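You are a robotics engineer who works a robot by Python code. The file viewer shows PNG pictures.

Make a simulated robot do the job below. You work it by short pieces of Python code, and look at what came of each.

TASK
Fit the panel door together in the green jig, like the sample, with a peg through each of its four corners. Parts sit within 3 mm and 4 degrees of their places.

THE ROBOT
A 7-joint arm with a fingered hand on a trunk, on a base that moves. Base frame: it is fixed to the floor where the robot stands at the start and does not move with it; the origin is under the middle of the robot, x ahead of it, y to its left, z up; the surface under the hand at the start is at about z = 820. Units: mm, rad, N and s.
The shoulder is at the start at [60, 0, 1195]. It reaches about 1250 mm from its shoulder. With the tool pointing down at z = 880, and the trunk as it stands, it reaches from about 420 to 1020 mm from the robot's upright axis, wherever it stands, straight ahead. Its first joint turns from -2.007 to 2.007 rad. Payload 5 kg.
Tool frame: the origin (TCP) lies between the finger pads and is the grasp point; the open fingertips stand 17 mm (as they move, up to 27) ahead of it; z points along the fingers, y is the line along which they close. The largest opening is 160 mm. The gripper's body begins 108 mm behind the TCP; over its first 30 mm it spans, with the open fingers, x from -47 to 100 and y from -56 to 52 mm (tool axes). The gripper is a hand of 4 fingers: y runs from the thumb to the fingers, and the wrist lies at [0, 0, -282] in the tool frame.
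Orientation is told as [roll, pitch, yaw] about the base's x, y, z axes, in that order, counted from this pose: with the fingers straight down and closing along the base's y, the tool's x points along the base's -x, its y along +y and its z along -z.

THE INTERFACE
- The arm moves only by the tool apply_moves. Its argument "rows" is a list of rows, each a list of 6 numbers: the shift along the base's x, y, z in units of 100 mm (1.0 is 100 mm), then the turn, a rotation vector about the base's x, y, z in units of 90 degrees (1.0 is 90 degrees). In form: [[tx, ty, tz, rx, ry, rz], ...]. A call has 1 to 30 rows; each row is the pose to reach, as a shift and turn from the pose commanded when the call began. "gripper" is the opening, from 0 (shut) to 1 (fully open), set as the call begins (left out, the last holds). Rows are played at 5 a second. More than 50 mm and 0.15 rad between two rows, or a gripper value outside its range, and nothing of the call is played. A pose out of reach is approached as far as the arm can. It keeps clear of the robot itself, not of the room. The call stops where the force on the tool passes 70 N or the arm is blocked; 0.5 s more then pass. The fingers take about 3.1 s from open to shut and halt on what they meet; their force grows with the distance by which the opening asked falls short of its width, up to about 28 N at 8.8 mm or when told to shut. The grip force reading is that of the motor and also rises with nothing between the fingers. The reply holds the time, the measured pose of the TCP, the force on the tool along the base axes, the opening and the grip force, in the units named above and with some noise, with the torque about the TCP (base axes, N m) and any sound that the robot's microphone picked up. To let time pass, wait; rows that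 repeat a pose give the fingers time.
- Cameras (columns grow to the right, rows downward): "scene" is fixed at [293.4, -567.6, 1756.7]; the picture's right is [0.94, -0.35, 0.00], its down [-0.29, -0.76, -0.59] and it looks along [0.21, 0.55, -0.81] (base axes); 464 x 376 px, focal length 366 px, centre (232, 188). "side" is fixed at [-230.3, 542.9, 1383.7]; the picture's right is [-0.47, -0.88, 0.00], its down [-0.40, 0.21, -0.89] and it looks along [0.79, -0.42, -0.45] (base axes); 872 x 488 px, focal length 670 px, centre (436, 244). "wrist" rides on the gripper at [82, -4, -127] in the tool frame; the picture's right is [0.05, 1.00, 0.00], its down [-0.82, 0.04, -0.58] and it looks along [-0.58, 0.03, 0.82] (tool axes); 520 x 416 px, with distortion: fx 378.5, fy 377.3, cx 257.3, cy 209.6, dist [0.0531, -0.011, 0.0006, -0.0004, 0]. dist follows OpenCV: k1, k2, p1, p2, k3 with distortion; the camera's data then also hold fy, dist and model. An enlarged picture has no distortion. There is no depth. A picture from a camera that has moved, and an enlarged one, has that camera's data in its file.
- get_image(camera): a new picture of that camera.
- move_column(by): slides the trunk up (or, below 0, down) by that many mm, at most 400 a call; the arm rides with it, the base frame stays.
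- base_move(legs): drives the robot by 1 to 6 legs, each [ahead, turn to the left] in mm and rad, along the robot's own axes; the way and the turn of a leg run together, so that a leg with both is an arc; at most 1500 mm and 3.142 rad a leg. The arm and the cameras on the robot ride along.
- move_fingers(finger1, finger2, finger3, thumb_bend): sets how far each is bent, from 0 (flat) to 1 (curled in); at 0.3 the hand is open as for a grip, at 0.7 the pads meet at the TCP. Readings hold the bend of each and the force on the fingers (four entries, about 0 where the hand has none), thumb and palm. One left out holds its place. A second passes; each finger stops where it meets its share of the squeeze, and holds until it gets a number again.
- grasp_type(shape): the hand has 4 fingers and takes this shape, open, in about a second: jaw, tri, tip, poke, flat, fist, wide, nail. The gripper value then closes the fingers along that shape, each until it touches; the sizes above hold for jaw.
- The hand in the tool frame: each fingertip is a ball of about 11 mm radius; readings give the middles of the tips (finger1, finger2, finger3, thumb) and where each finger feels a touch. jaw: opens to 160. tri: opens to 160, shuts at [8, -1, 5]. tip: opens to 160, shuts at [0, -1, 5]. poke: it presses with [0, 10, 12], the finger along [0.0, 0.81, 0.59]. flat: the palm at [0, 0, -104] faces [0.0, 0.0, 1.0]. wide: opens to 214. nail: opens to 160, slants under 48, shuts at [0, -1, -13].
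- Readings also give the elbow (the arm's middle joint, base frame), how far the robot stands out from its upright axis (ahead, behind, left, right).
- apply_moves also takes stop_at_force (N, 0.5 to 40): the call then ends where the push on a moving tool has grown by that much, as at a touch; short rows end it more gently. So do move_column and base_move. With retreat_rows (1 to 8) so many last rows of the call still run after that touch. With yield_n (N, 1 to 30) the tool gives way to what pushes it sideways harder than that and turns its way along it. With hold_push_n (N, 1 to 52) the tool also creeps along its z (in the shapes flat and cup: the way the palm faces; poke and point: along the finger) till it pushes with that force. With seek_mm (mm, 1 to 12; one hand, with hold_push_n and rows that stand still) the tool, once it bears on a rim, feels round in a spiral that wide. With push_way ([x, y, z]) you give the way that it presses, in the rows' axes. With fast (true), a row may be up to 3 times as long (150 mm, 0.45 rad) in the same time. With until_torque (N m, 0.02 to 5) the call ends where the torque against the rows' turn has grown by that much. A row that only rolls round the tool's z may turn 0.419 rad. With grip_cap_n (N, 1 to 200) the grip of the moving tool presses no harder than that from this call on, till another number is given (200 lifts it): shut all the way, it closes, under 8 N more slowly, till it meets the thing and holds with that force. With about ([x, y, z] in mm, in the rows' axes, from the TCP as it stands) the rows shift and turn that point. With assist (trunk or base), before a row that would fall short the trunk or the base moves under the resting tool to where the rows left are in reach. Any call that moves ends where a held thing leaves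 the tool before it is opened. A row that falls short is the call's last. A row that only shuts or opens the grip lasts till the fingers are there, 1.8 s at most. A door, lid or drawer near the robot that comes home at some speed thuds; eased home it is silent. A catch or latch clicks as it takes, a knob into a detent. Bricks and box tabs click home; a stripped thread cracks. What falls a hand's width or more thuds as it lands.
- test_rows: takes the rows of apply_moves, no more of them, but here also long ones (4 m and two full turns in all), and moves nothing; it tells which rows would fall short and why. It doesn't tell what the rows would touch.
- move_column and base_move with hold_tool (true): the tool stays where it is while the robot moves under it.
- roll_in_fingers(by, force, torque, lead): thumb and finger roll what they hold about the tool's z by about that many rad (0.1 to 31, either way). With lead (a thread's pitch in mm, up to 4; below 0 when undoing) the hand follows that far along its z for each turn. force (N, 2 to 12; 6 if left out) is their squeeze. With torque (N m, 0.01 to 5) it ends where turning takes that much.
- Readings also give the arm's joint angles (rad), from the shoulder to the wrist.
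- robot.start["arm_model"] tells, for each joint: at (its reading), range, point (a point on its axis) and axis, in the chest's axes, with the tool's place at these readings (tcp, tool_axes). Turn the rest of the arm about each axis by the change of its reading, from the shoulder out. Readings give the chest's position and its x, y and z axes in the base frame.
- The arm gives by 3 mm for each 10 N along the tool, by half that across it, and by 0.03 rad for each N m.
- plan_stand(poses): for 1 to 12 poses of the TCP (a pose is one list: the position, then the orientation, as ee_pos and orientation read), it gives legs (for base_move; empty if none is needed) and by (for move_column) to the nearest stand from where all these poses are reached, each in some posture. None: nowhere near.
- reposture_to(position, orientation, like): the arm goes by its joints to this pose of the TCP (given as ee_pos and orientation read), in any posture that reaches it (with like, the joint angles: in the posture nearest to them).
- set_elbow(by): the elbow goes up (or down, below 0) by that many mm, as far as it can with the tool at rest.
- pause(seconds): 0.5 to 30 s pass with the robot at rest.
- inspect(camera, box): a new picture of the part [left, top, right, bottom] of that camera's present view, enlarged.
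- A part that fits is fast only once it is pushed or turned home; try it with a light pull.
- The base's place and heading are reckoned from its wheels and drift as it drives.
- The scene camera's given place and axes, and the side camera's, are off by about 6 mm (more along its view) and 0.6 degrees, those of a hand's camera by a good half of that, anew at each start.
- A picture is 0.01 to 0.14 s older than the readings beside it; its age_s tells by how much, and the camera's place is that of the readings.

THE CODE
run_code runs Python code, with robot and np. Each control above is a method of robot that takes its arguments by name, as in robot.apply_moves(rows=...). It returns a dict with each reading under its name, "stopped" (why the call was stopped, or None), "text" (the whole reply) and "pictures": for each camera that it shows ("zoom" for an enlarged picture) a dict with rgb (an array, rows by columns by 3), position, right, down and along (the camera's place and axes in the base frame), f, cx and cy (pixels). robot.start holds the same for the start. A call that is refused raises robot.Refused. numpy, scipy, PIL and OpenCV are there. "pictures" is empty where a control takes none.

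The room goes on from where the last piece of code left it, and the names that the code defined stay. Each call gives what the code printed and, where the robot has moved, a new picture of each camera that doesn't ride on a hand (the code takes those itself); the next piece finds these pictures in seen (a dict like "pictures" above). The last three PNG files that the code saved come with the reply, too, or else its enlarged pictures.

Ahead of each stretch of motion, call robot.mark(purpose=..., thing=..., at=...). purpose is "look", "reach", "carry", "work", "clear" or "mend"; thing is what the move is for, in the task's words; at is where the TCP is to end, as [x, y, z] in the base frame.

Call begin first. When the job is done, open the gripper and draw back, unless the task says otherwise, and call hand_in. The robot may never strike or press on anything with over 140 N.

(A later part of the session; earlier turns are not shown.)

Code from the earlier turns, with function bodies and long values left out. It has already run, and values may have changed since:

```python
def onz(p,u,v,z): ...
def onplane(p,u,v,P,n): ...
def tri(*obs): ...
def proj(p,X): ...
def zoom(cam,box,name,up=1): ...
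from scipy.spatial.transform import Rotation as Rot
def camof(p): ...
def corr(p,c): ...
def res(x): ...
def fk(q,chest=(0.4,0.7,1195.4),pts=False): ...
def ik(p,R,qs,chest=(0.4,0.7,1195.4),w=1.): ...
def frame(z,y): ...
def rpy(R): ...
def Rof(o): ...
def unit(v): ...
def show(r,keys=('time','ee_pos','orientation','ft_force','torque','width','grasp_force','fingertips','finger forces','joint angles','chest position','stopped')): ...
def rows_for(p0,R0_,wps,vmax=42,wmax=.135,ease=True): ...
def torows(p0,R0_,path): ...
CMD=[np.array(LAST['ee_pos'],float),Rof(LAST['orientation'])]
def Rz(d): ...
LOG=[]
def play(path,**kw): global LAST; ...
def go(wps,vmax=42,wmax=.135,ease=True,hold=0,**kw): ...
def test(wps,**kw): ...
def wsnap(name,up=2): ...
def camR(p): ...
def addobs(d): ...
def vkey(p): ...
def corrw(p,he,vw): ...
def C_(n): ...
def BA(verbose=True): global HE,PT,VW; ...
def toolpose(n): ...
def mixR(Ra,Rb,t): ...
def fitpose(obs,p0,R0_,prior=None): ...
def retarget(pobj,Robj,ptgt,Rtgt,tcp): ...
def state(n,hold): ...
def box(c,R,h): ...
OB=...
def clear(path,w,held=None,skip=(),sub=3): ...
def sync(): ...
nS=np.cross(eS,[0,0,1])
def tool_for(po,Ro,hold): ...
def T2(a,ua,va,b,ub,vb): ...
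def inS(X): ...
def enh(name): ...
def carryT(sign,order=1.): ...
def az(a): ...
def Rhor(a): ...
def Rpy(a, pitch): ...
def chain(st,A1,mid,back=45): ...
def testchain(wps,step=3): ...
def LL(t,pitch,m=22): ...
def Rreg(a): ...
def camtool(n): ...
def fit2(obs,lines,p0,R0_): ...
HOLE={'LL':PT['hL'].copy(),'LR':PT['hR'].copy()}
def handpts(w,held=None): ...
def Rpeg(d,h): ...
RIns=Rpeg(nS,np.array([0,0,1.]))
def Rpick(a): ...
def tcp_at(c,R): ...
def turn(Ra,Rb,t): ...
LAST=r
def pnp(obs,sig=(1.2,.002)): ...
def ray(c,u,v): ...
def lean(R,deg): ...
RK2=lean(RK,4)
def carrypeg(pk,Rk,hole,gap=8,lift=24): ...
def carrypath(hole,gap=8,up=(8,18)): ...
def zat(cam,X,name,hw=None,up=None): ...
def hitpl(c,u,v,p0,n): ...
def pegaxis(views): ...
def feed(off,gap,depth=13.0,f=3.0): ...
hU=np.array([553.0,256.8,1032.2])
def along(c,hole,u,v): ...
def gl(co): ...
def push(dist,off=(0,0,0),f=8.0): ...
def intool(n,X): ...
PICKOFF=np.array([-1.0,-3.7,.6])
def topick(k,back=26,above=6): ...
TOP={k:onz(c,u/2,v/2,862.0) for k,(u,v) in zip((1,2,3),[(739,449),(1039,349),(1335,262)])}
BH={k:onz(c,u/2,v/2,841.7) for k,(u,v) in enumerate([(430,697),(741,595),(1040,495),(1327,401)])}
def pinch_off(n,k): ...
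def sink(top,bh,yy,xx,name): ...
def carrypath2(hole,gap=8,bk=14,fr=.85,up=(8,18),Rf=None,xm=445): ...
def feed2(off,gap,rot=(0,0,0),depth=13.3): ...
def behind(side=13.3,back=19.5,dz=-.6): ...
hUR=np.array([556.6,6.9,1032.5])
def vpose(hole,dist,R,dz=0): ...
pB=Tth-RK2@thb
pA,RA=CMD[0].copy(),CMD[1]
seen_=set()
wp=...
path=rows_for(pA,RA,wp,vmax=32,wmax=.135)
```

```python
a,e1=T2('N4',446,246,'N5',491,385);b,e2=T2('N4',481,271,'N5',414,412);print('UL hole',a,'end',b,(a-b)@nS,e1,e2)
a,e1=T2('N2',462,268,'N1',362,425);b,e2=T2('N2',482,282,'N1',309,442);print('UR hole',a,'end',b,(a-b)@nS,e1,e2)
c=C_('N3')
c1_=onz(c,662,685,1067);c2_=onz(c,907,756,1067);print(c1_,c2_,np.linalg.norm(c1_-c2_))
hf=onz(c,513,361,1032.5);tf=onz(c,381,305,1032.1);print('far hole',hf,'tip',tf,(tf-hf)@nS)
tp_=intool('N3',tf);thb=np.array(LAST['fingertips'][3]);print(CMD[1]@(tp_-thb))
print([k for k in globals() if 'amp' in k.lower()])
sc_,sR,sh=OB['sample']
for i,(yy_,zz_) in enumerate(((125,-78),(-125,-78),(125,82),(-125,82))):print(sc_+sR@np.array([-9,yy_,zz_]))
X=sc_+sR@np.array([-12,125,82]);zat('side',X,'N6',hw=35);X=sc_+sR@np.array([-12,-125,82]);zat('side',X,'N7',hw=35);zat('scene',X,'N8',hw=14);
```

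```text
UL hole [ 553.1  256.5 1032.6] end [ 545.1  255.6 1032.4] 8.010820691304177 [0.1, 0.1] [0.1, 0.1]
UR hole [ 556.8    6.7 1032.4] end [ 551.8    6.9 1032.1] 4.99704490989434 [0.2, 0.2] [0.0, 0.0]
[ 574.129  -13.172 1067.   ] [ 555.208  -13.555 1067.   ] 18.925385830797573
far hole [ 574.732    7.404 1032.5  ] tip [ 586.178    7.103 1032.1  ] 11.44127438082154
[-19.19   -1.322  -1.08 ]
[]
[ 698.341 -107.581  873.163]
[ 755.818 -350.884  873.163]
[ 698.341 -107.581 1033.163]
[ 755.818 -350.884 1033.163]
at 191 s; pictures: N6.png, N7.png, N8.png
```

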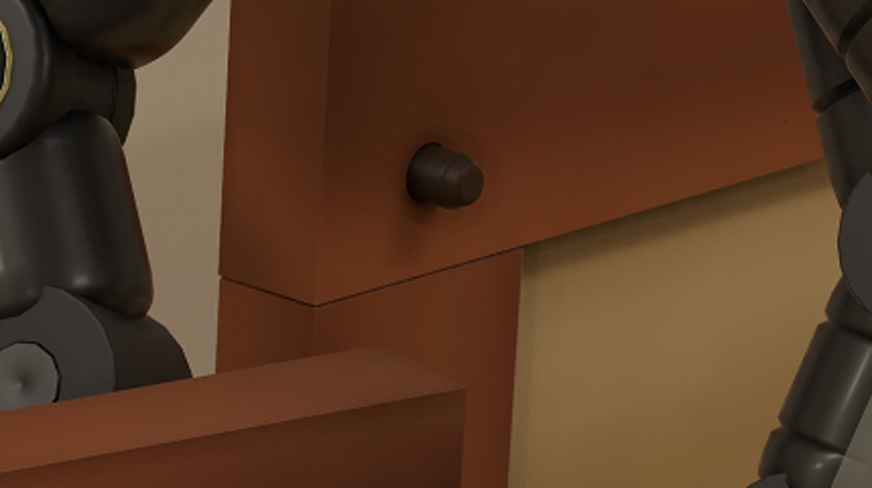

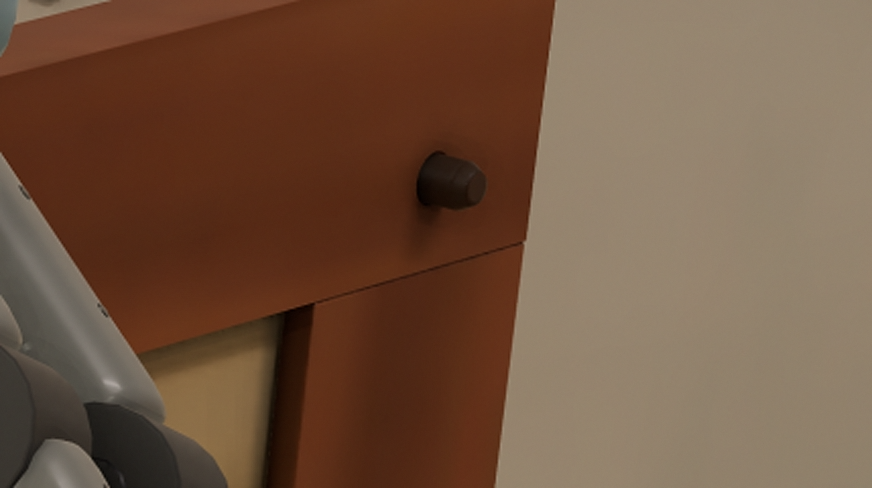

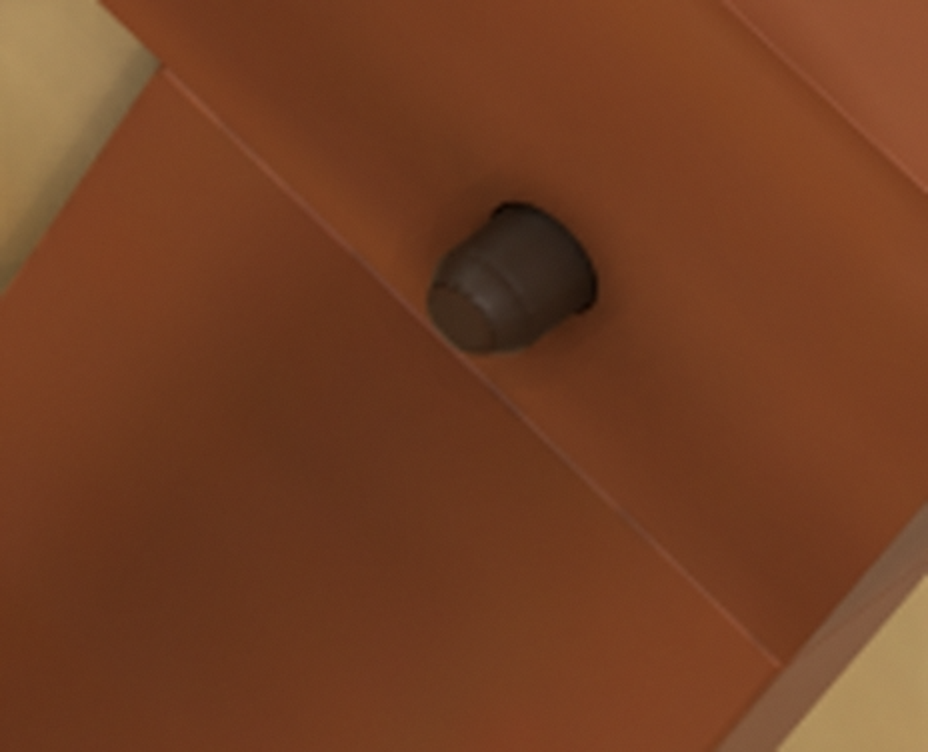

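```python
a,e1=T2('N7',438,179,'N8',544,259);b,e2=T2('N7',474,187,'N8',461,318);print('sample',np.linalg.norm(a-b))
pA,RA=CMD[0].copy(),CMD[1]
pE=np.array([559.5,-15.8,1035.9])
path=[(pA+(pE-pA)*np.array([w,min(1,2*w),min(1,2*w)]),RA) for w in (.3,.6,.85,1)]
robot.mark(purpose='mend',thing='second peg',at=[float(x) for x in pE])
r=play(path,stop_at_force=4)
zoom('wrist',[150,145,310,285],'N9',2);zat('side',hUR+[5,0,0],'NA',hw=35);zat('scene',hUR+[12,0,0],'NB',hw=16);
```

```text
sample 7.531268153505065
time: 191.8; ee_pos: [558.4, -16.9, 1036.0]; orientation: [0.004, -0.38, 2.118]; ft_force: [-0.1, 0.4, 0.1]; torque: [-0.03, -0.02, 0.01]; width: 55.8; grasp_force: 0.0; fingertips: [[30.2, 124.8, -15.2], [-0.6, 38.4, 5.5], [-29.9, 124.6, -15.8], [-0.3, -41.6, 3.5]]; finger forces: [0.0, 0.0, 0.0, 0.1, 0.0, 0.0]; joint angles: [-0.098, 0.719, -0.351, 1.564, 0.534, 1.227, 2.119]; chest position: [-173.9, -1.4, 1199.1]; stopped: None
at 192 s; pictures: scene, side, N9.png, NA.png, NB.png
```

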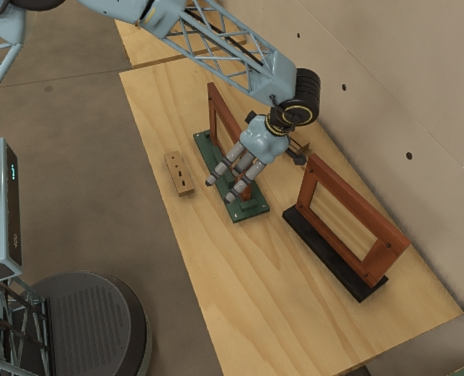

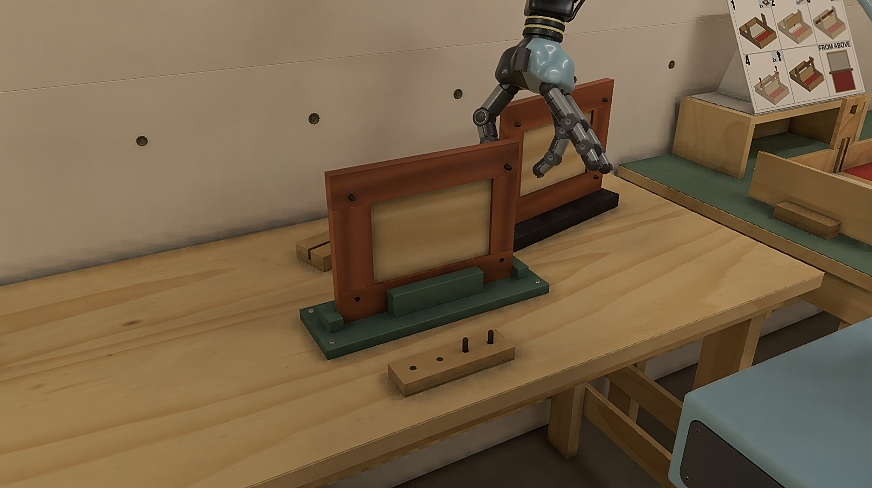

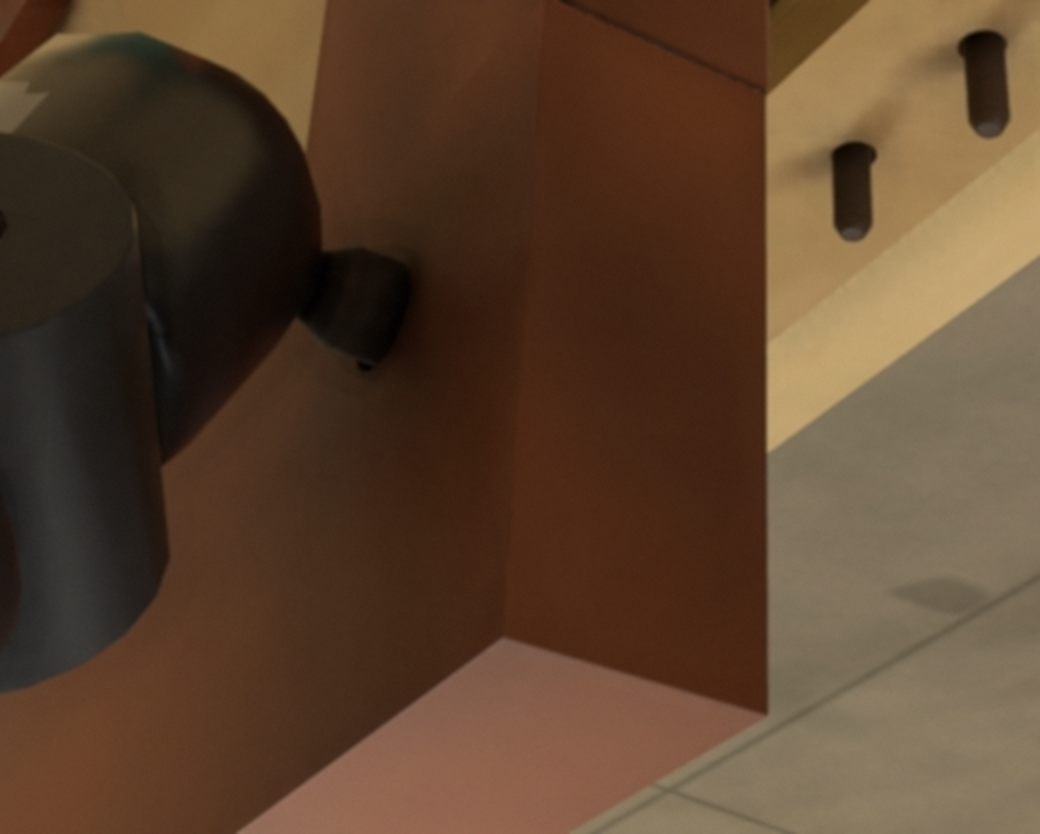

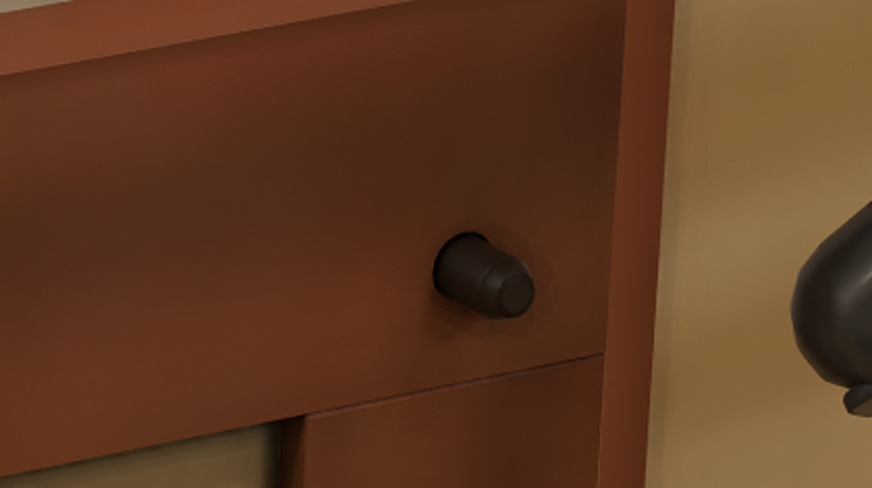

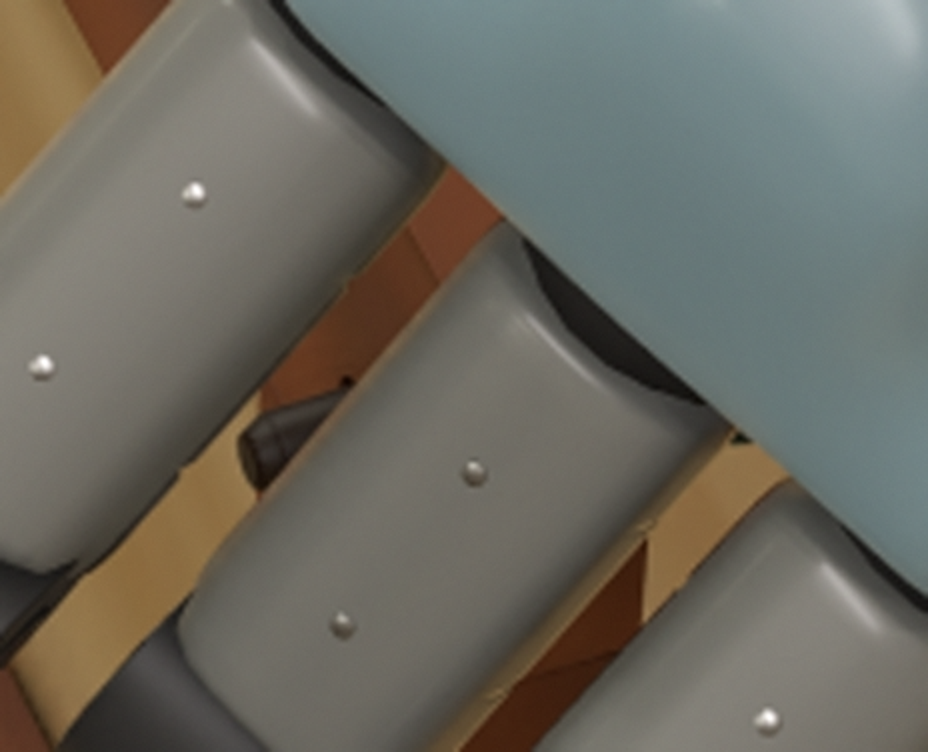

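```python
b,e2=T2('NA',515,296,'NB',249,460);hUR=np.array([556.8,6.7,1032.4]);print(b,(hUR-b)@nS)
pA,RA=CMD[0].copy(),CMD[1]
fg=np.array([-.4,38.4,5.7]);print('finger',pA+RA@fg,'thumb',pA+RA@thb)
def fpose(so,dy=0):return (hUR-(so+10.7)*nS+[0,dy,-.2]-RA@fg,RA)
path=[(pA+[2.0,4,.3],RA),fpose(15.0,-22),fpose(14.5,-7),fpose(13.8,0),fpose(11.8),fpose(10),fpose(8.6)]
print([p_[0] for p_ in path]);clear(path,56)
robot.mark(purpose='mend',thing='second peg',at=[float(x) for x in path[-1][0]])
r=play(path)
zoom('wrist',[230,150,390,290],'NC',2);zat('side',hUR+[5,0,0],'ND',hw=35);zat('scene',hUR+[12,0,0],'NE',hw=16);
```

```text
[ 545.7    6.4 1032.4] 11.102921940614594
finger [ 525.493  -33.842 1030.883] thumb [ 594.053    7.403 1032.644]
[array([ 561.5,  -11.8, 1036.2]), array([ 565.11 ,    2.415, 1037.217]), array([ 565.609,   17.421, 1037.217]), array([ 566.309,   24.43 , 1037.217]), array([ 568.309,   24.456, 1037.217]), array([ 570.109,   24.479, 1037.217]), array([ 571.509,   24.496, 1037.217])]
   panel (18.4, 7, [0.0, 38.0, 6.0]) [18.9, 18.9, 21.0, 21.7, 21.1, 19.6, 18.4]
   railB (7.2, 7, [0.0, 38.0, 6.0]) [8.2, 10.8, 13.2, 12.4, 10.4, 8.6, 7.2]
   top (7.0, 7, [0.0, 38.0, 6.0]) [7.8, 10.4, 13.0, 12.2, 10.2, 8.4, 7.0]
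   stubUR (-4.7, 1, [0.0, -40.0, 4.0]) [-4.7, -1.3, 8.4, 7.3, 5.3, 3.5, 2.1]
time: 193.4; ee_pos: [571.7, 23.8, 1037.3]; orientation: [0.004, -0.382, 2.118]; ft_force: [-0.6, -0.1, 0.4]; torque: [-0.01, 0.02, 0.02]; width: 55.8; grasp_force: 0.1; fingertips: [[30.2, 124.8, -15.2], [-0.6, 38.4, 5.5], [-29.9, 124.6, -15.8], [-0.3, -41.6, 3.5]]; finger forces: [0.0, 0.0, 0.1, 0.0, 0.0, 0.0]; joint angles: [-0.143, 0.73, -0.337, 1.539, 0.545, 1.225, 2.175]; chest position: [-173.6, -1.4, 1199.1]; stopped: None
at 194 s; pictures: scene, side, NC.png, ND.png, NE.png
```

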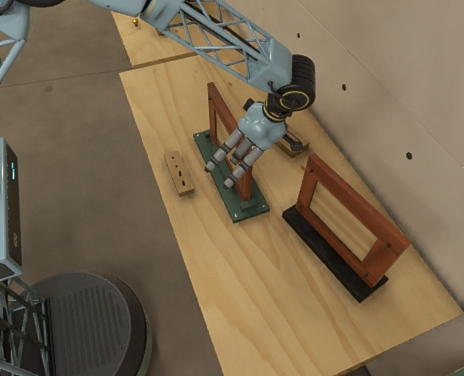

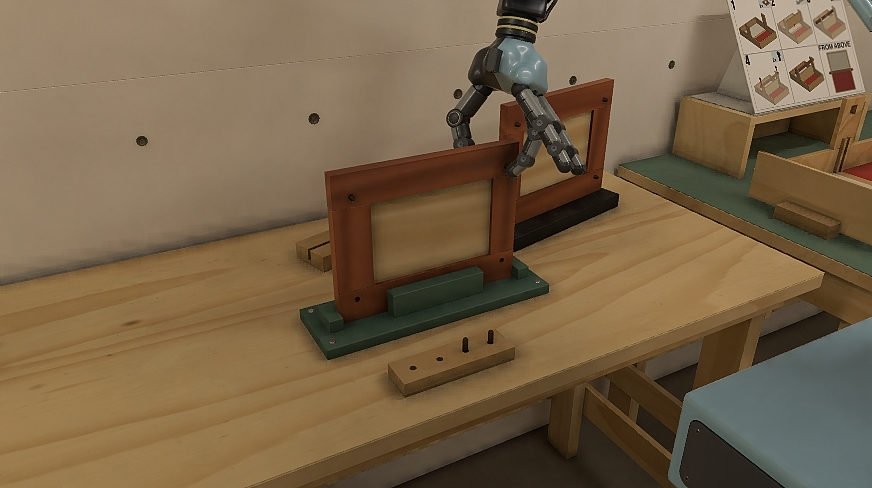

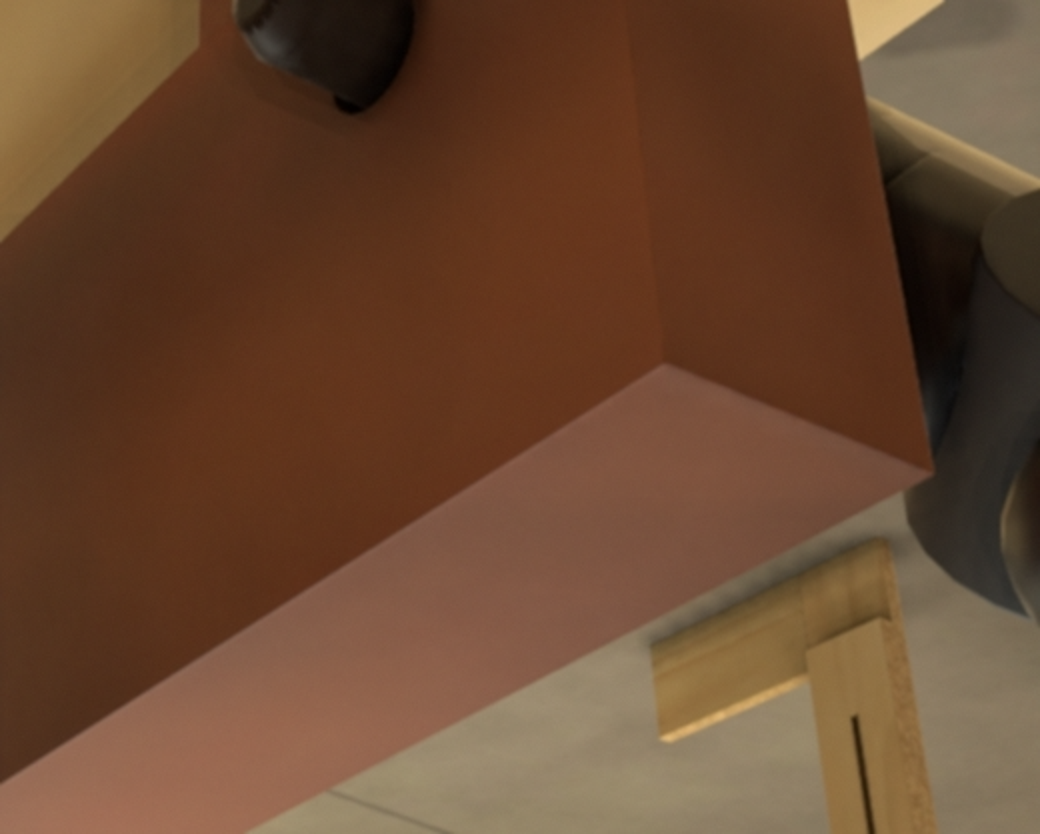

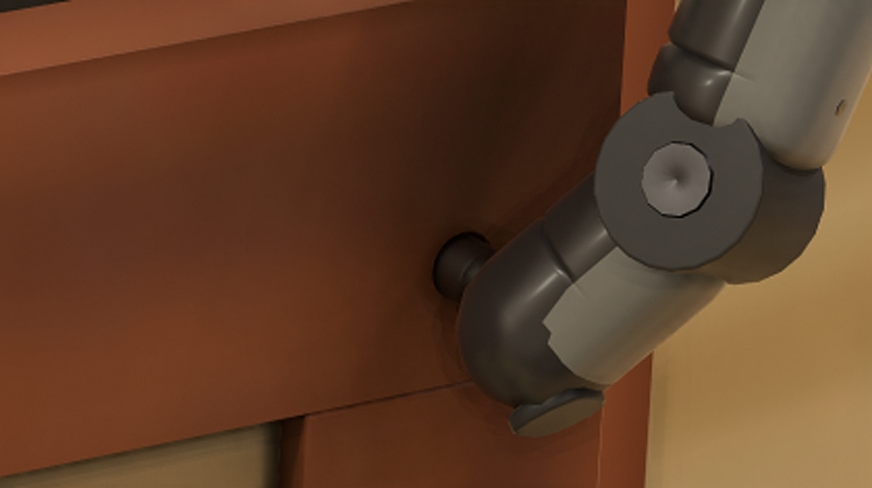

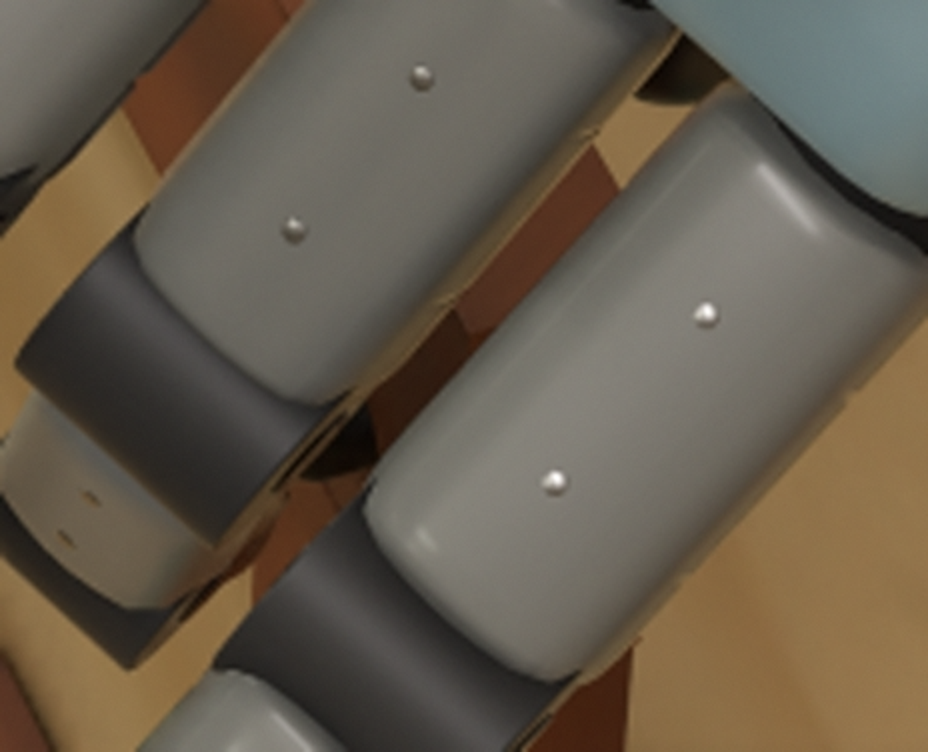

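```python
zoom('wrist',[230,110,390,250],'NF',2);
```

```text
at 194 s; pictures: NF.png
```

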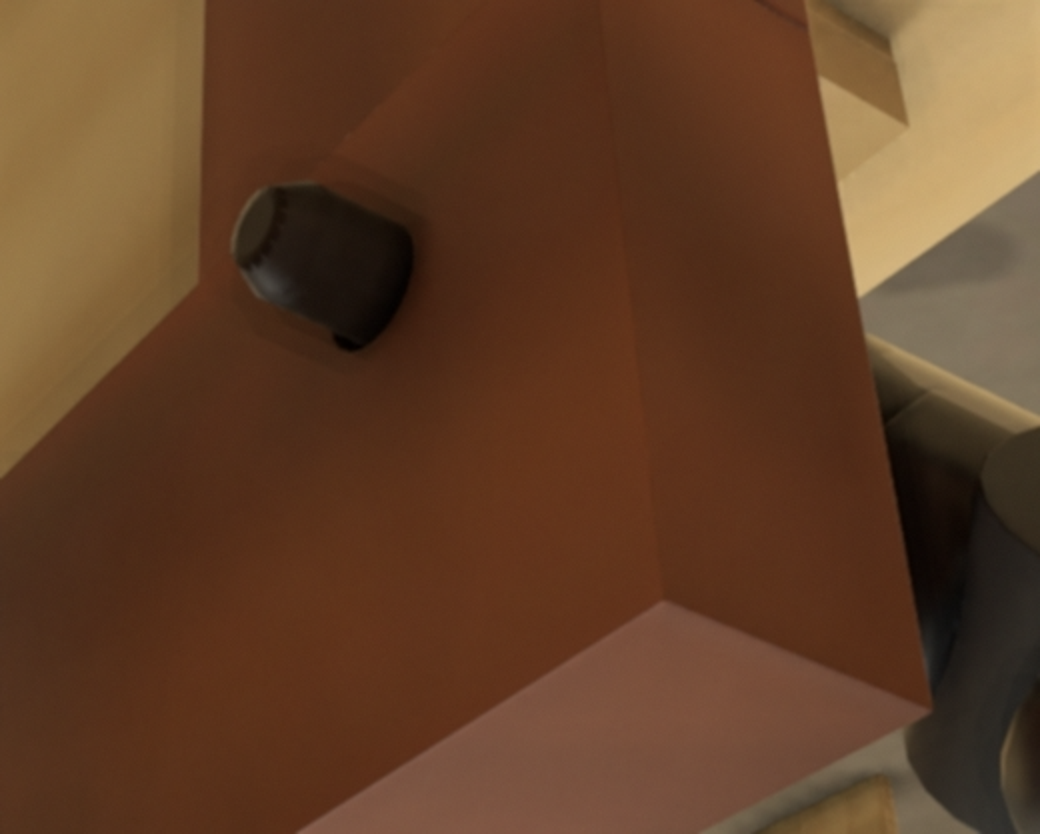

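```python
c=C_('NF');hf=onz(c,371,287,1032.5);tf=onz(c,256,224,1032.1);print('far hole',hf,'tip',tf,(tf-hf)@nS)
pA,RA=CMD[0].copy(),CMD[1]
pk=TOP[2]+PICKOFF+[0,0,0]
wp=[(pA+[-5,0,14],RA),(pA+[-8,4,58],RA),(np.array([520,62,1108.]),RA),(np.array([450,118,1030.]),RA),(pk+[0,0,50],RA),(pk+[0,0,6],RA)]
path=rows_for(pA,RA,wp,vmax=40,wmax=.135);print(len(path),[p_[0].round(0).tolist() for p_ in path])
clear(path,56);print();clear(path,22)
print(robot.test_rows(rows=torows(*CMD,path))['text'][:100])
```

```text
far hole [ 574.307    6.701 1032.5  ] tip [ 583.355    6.479 1032.1  ] 9.044708534837731
12 [[566.0, 25.0, 1055.0], [564.0, 28.0, 1094.0], [540.0, 47.0, 1106.0], [510.0, 70.0, 1106.0], [486.0, 89.0, 1086.0], [464.0, 106.0, 1055.0], [447.0, 121.0, 1025.0], [431.0, 135.0, 994.0], [417.0, 147.0, 959.0], [409.0, 154.0, 924.0], [408.0, 155.0, 888.0], [408.0, 155.0, 869.0]]
   table (29.8, 12, [0.0, 45.0, 15.0]) [204.4, 229.1, 258.8, 266.9, 247.5, 216.5, 185.9, 154.7, 120.6, 85.0, 48.7, 29.8]
   pegblock (11.4, 12, [0.0, 38.0, 6.0]) [222.9, 241.6, 261.9, 252.0, 227.9, 195.6, 164.9, 133.7, 99.8, 65.1, 29.5, 11.4]
   pegs (17.0, 12, [0.0, -40.0, 4.0]) [226.1, 242.2, 255.9, 241.1, 213.4, 177.7, 145.4, 114.6, 83.2, 52.1, 24.2, 17.0]
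   panel (21.9, 1, [0.0, 38.0, 6.0]) [21.9, 39.6, 61.0, 64.2, 58.1, 55.5, 51.5, 49.6, 54.7, 57.7, 59.5, 59.5]
   railB (9.1, 1, [0.0, 38.0, 6.0]) [9.1, 16.4, 43.0, 59.7, 74.9, 80.1, 57.3, 44.8, 43.5, 51.5, 58.0, 58.4]
   top (8.9, 1, [0.0, 38.0, 6.0]) [8.9, 13.2, 19.1, 20.7, 20.5, 24.9, 23.4, 32.9, 38.1, 49.0, 52.9, 48.4]
   stubUR (4.0, 1, [0.0, 38.0, 6.0]) [4.0, 21.3, 51.7, 76.5, 95.7, 92.3, 67.2, 52.0, 49.2, 52.9, 62.9, 75.9]

   table (29.8, 12, [0.0, 28.0, 15.0]) [204.3, 229.0, 258.7, 266.9, 247.5, 216.5, 185.8, 154.7, 120.5, 85.0, 48.7, 29.8]
   pegblock (8.8, 12, [0.0, 28.0, 15.0]) [226.1, 244.4, 263.8, 253.1, 228.2, 195.5, 164.8, 133.7, 99.5, 64.0, 27.7, 8.8]
   pegs (2.6, 12, [0.0, -23.0, 4.0]) [229.7, 245.3, 258.2, 242.6, 214.2, 177.9, 145.0, 113.7, 80.7, 47.0, 13.7, 2.6]
   panel (7.9, 1, [0.0, 21.0, 6.0]) [7.9, 30.9, 57.0, 64.9, 67.4, 65.0, 56.0, 54.4, 58.8, 57.7, 59.5, 59.5]
   railB (-5.5, 1, [0.0, 21.0, 6.0]) [-5.5, 4.9, 35.3, 54.4, 72.8, 80.1, 57.3, 44.8, 43.5, 51.5, 58.0, 58.4]
   top (-5.7, 1, [0.0, 21.0, 6.0]) [-5.7, -1.4, 13.1, 21.0, 31.7, 30.0, 28.1, 36.3, 38.1, 49.0, 52.9, 48.4]
   stubUR (-6.3, 1, [0.0, 21.0, 6.0]) [-6.3, 15.9, 48.1, 71.6, 91.8, 92.3, 67.2, 52.0, 49.2, 52.9, 62.9, 75.9]
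every row is in reach
fingertips at the last pose, as now bent (base frame): [[319.0, 60.0, 872.0],
at 194 s; pictures: scene, side
```

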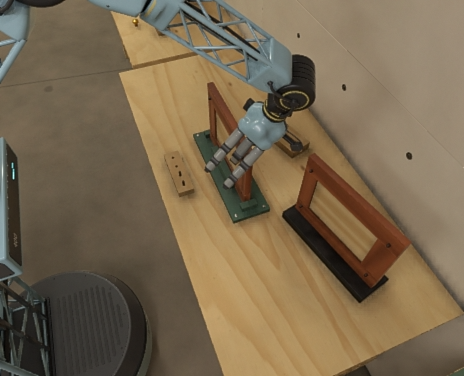

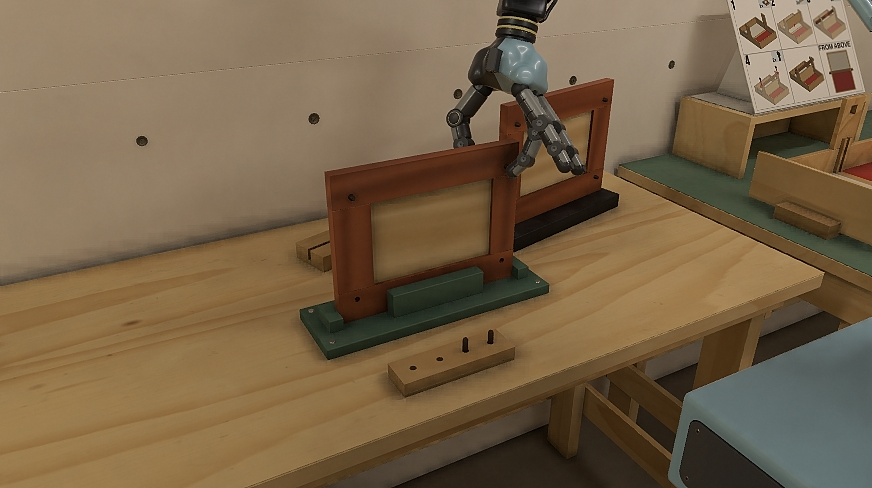

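```python
wp=[(pA+[-5,0,12],RA),(pA+[-8,4,60],RA),(np.array([520,62,1112.]),RA),(np.array([447,118,1032.]),RA),(pk+[0,0,50],RA),(pk+[0,0,8],RA)]
path=rows_for(pA,RA,wp,vmax=33,wmax=.135);clear(path,56)
robot.mark(purpose='reach',thing='third peg',at=[float(x) for x in path[-1][0]])
r=play(path)
wsnap('O1');zat('side',TOP[2],'O2');zoom('wrist',[190,60,370,204],'O3',2);
```

```text
table (31.8, 14, [0.0, 45.0, 15.0]) [203.4, 225.1, 254.4, 268.0, 267.7, 248.3, 221.5, 194.6, 168.8, 140.3, 110.1, 79.3, 48.0, 31.8]
   pegblock (13.3, 14, [0.0, 38.0, 6.0]) [222.1, 238.5, 261.2, 262.1, 250.8, 228.2, 200.6, 173.6, 147.8, 119.3, 89.6, 59.3, 28.8, 13.3]
   pegs (17.2, 14, [0.0, -40.0, 4.0]) [225.4, 239.4, 259.1, 253.4, 238.7, 213.2, 182.8, 154.4, 128.3, 101.6, 73.9, 47.2, 23.8, 17.2]
   panel (21.5, 1, [0.0, 38.0, 6.0]) [21.5, 36.8, 59.2, 66.7, 68.2, 61.2, 59.3, 56.1, 52.5, 52.9, 59.2, 58.8, 59.5, 59.5]
   railB (9.0, 1, [0.0, 38.0, 6.0]) [9.0, 14.6, 36.3, 53.6, 69.4, 80.1, 85.3, 64.7, 50.9, 45.9, 46.7, 54.6, 58.3, 58.4]
   top (8.8, 1, [0.0, 38.0, 6.0]) [8.8, 12.9, 19.1, 22.9, 24.4, 25.2, 29.0, 26.9, 31.3, 38.4, 44.3, 50.4, 53.2, 49.5]
   stubUR (3.9, 1, [0.0, 38.0, 6.0]) [3.9, 18.0, 45.3, 66.3, 90.4, 100.4, 97.5, 75.0, 59.1, 51.4, 50.7, 56.1, 64.4, 75.8]
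time: 196.9; ee_pos: [409.4, 155.8, 869.4]; orientation: [0.004, -0.382, 2.118]; ft_force: [-0.6, 0.7, -0.6]; torque: [0.02, -0.02, -0.01]; width: 55.8; grasp_force: 0.1; fingertips: [[30.2, 124.8, -15.2], [-0.6, 38.4, 5.5], [-29.9, 124.6, -15.8], [-0.3, -41.6, 3.5]]; finger forces: [0.0, 0.0, 0.0, 0.0, 0.0, 0.0]; joint angles: [-0.279, 0.747, -0.199, 2.014, 0.768, 0.724, 2.042]; chest position: [-173.9, -1.4, 1199.3]; stopped: None
at 197 s; pictures: scene, side, O1.png, O2.png, O3.png
```

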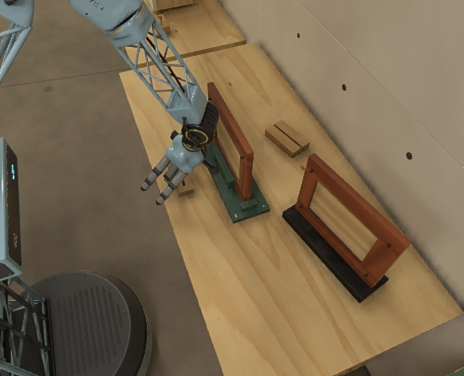

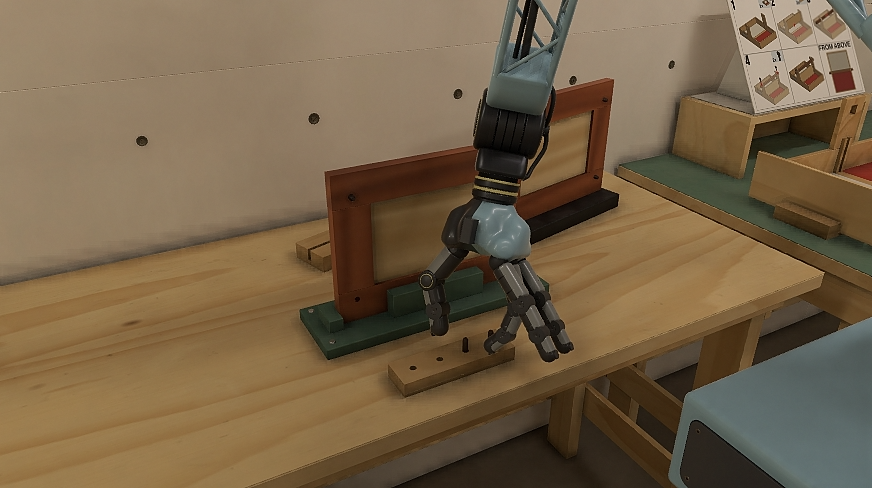

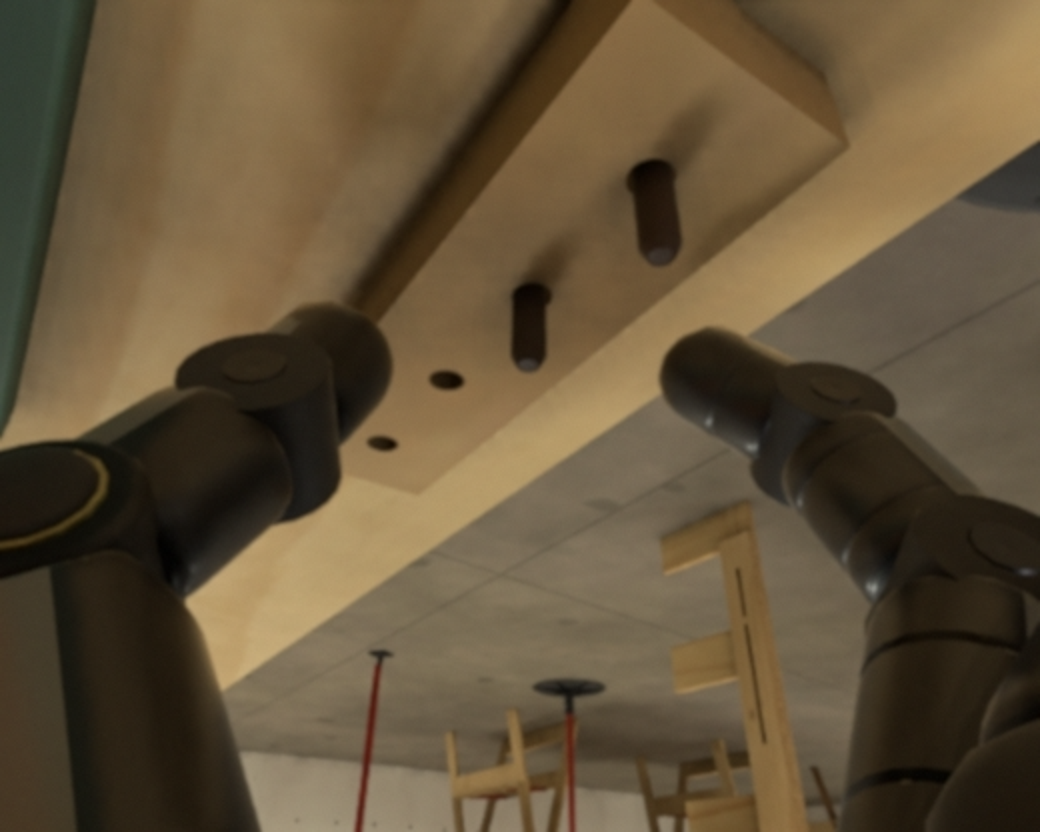

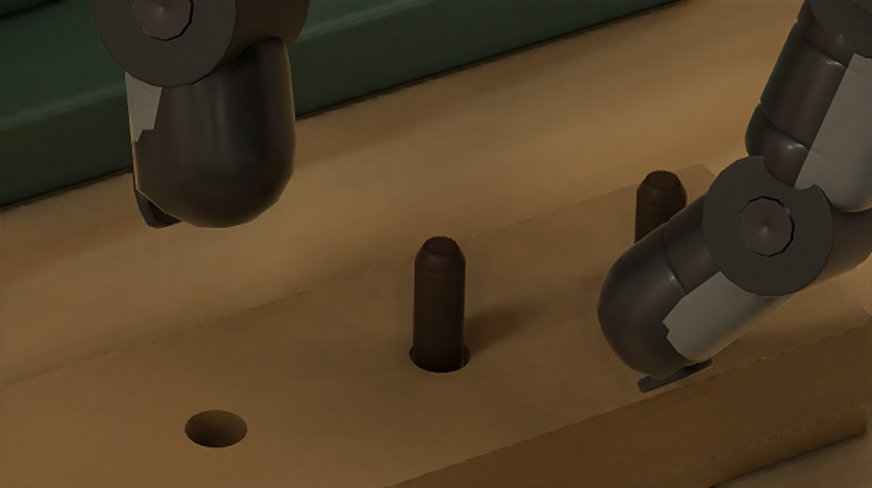

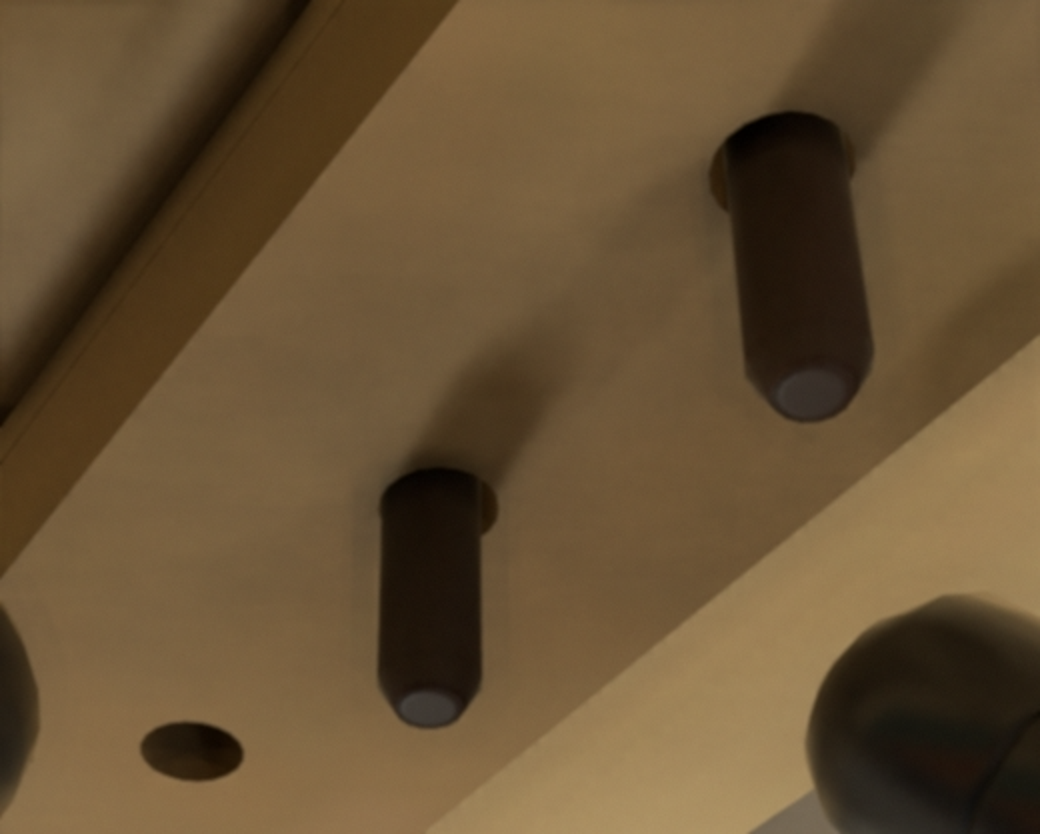

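```python
c=C_('O2');print(onz(c,216,428,841.7)-BH[1],onz(c,440,245,862)-TOP[2],onz(c,440,355,841.7)-BH[2],onz(c,661,178,862)-TOP[3])
pnp([('O3',429,707,TOP[2]),('O3',439,507,BH[2]),('O3',812,393,TOP[3]),('O3',782,170,BH[3]),('O3',192,751,BH[1])])
top,bh,yy,xx=pinch_off('O3',2)
UNUSED=[(124,-14.7)]
def handpts(w,held=None):
    S=[];t=w/2+11
    def chain_(ch,rr):
        for i in range(len(ch)-1):
            for f in(0,.33,.67):S.append(np.r_[np.array(ch[i],float)*(1-f)+np.array(ch[i+1],float)*f,rr[i]*(1-f)+rr[i+1]*f])
    k=1-w/200
    chain_([[0,t-1,6],[0,t+19*k,-12],[0,t*.8+38*k+2,-48],[0,35,-110]],[11,13,15,16])
    chain_([[0,-t-1,4],[0,-t-13*k,-17],[0,-t*.8-42*k-2,-49],[0,-35,-110]],[12.9,15,16,16])
    for x in(-7,7):S.append([x,-t-3.4,18.4,1.2]);S.append([x*.9,t-3,19,1.2])
    for y,z in UNUSED:
        for x in(30,-30):chain_([[x,y,z],[x,80+(y-124)*.1,-60+(z+14.7)*.4],[x,35,-110]],[11,14,16]);S.append([x,y+11,z+9,3])
    for x in(-22,22):
        for y in(-28,28):
            for z in(-130,-155):S.append([x,y,z,28])
    S+=[[82,-4,-135,22],[60,-4,-140,12],[0,0,-190,38],[0,0,-230,45],[0,0,-282,62],[-52,0,-150,16]]
    if held is not None:S+=list(held)
    return np.array(S,float)
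UNUSED=[(124,-14.7),(112,-4.5),(100,1.5)]
OB['pegs']=(TOP[3]-[0,0,10],np.eye(3),np.array([4,4,10.]))
sv=[CMD[0].copy(),CMD[1]]
for nm in('LL','LR'):
  for pit in (0,3):
    Rf=Rot.from_rotvec([0,np.radians(pit),0]).as_matrix()@RIns
    print(nm,pit);e=vpose(HOLE[nm],17.5,Rf);CMD[0],CMD[1]=vpose(HOLE[nm],40,Rf)
    for w in (5,15):clear([e],w,skip=('stile','railA','railB','panel','top','stubUR','stubUL'))
CMD[0],CMD[1]=sv
```

```text
[ 0.168 -0.142  0.   ] [-0.208 -0.022  0.   ] [-0.265  0.145  0.   ] [ 0.274 -0.135  0.   ]
pnp [0.94 0.68 1.78] [-1.  -0.7 -0. ] [-0.6, 2.8, -0.4, -2.9, 0.8, 3.2, -1.2, -2.5, 1.4, -1.0]
top: along pinch -0.16 across -1.58 dz -2.88 | hole: 0.49 -1.75 -23.18
LL 0
   table (17.7, 1, [-30.0, 100.0, 2.0]) [17.7]
   jigbase (0.8, 1, [-30.0, 100.0, 2.0]) [0.8]
   jaws (6.4, 1, [-30.0, 100.0, 2.0]) [6.4]
   pegblock (17.7, 1, [-30.0, 80.0, -60.0]) [17.7]
   table (17.7, 1, [-30.0, 100.0, 2.0]) [17.7]
   jigbase (0.8, 1, [-30.0, 100.0, 2.0]) [0.8]
   jaws (6.4, 1, [-30.0, 100.0, 2.0]) [6.4]
   pegblock (17.7, 1, [-30.0, 80.0, -60.0]) [17.7]
LL 3
   table (18.8, 1, [-30.0, 100.0, 2.0]) [18.8]
   jigbase (1.9, 1, [-30.0, 100.0, 2.0]) [1.9]
   jaws (7.6, 1, [-30.0, 100.0, 2.0]) [7.6]
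   pegblock (21.2, 1, [-30.0, 79.0, -56.0]) [21.2]
   table (18.8, 1, [-30.0, 100.0, 2.0]) [18.8]
   jigbase (1.9, 1, [-30.0, 100.0, 2.0]) [1.9]
   jaws (7.4, 1, [0.0, 36.0, -12.0]) [7.4]
   pegblock (21.2, 1, [-30.0, 79.0, -56.0]) [21.2]
LR 0
   table (17.8, 1, [-30.0, 100.0, 2.0]) [17.8]
   jigbase (22.3, 1, [-30.0, 93.0, -17.0]) [22.3]
   jaws (8.8, 1, [0.0, -26.0, -17.0]) [8.8]
   table (17.8, 1, [-30.0, 100.0, 2.0]) [17.8]
   jigbase (22.1, 1, [-7.0, -22.0, 18.0]) [22.1]
   jaws (5.5, 1, [0.0, -31.0, -17.0]) [5.5]
LR 3
   table (18.9, 1, [-30.0, 100.0, 2.0]) [18.9]
   jigbase (21.7, 1, [-7.0, -17.0, 18.0]) [21.7]
   jaws (8.8, 1, [0.0, -26.0, -17.0]) [8.8]
   table (18.9, 1, [-30.0, 100.0, 2.0]) [18.9]
   jigbase (21.6, 1, [-7.0, -22.0, 18.0]) [21.6]
   jaws (5.5, 1, [0.0, -31.0, -17.0]) [5.5]
at 197 s; pictures: none, as the robot has not moved
```

```python
def sink(top,bh,yy,xx,name,pre=(.35,.65)):
    pA,RA=CMD[0].copy(),CMD[1]
    off=yy*(top@yy+1.0)+xx*(top@xx-.1);dz=-bh[2]-16.3
    zs=[dz*f for f in pre]+[dz-.9,dz-.3,dz+.3,dz+.9,dz+1.5]
    r=play([(pA+off-[0,0,z],RA) for z in zs],gripper=.08,stop_at_force=2.0)
    print(r['text'].split('touch:')[1].split('\n')[0] if 'touch:' in r['text'] else 'no touch')
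    zoom('wrist',[220,140,300,204],name,2);return r
robot.mark(purpose='reach',thing='third peg',at=[float(x) for x in CMD[0]-[0,0,6.9]])
r=sink(top,bh,yy,xx,'O4',pre=(.15,.3,.5,.7))
```

```text
time: 199.2; ee_pos: [407.7, 155.6, 862.7]; orientation: [0.004, -0.38, 2.118]; ft_force: [-0.4, -0.7, -0.6]; torque: [0.02, 0.0, -0.01]; width: 12.4; grasp_force: 0.1; fingertips: [[30.3, 122.8, -14.0], [0.4, 16.9, 6.0], [-30.0, 124.9, -13.0], [-0.3, -18.6, 2.5]]; finger forces: [0.0, 0.0, 0.0, 0.0, 0.2, 0.1]; joint angles: [-0.278, 0.757, -0.192, 2.018, 0.775, 0.71, 2.033]; chest position: [-173.8, -1.4, 1199.3]; stopped: None
 [-, -, -, [7.9, -20.6, 18.7]]
at 199 s; pictures: scene, side, O4.png
```

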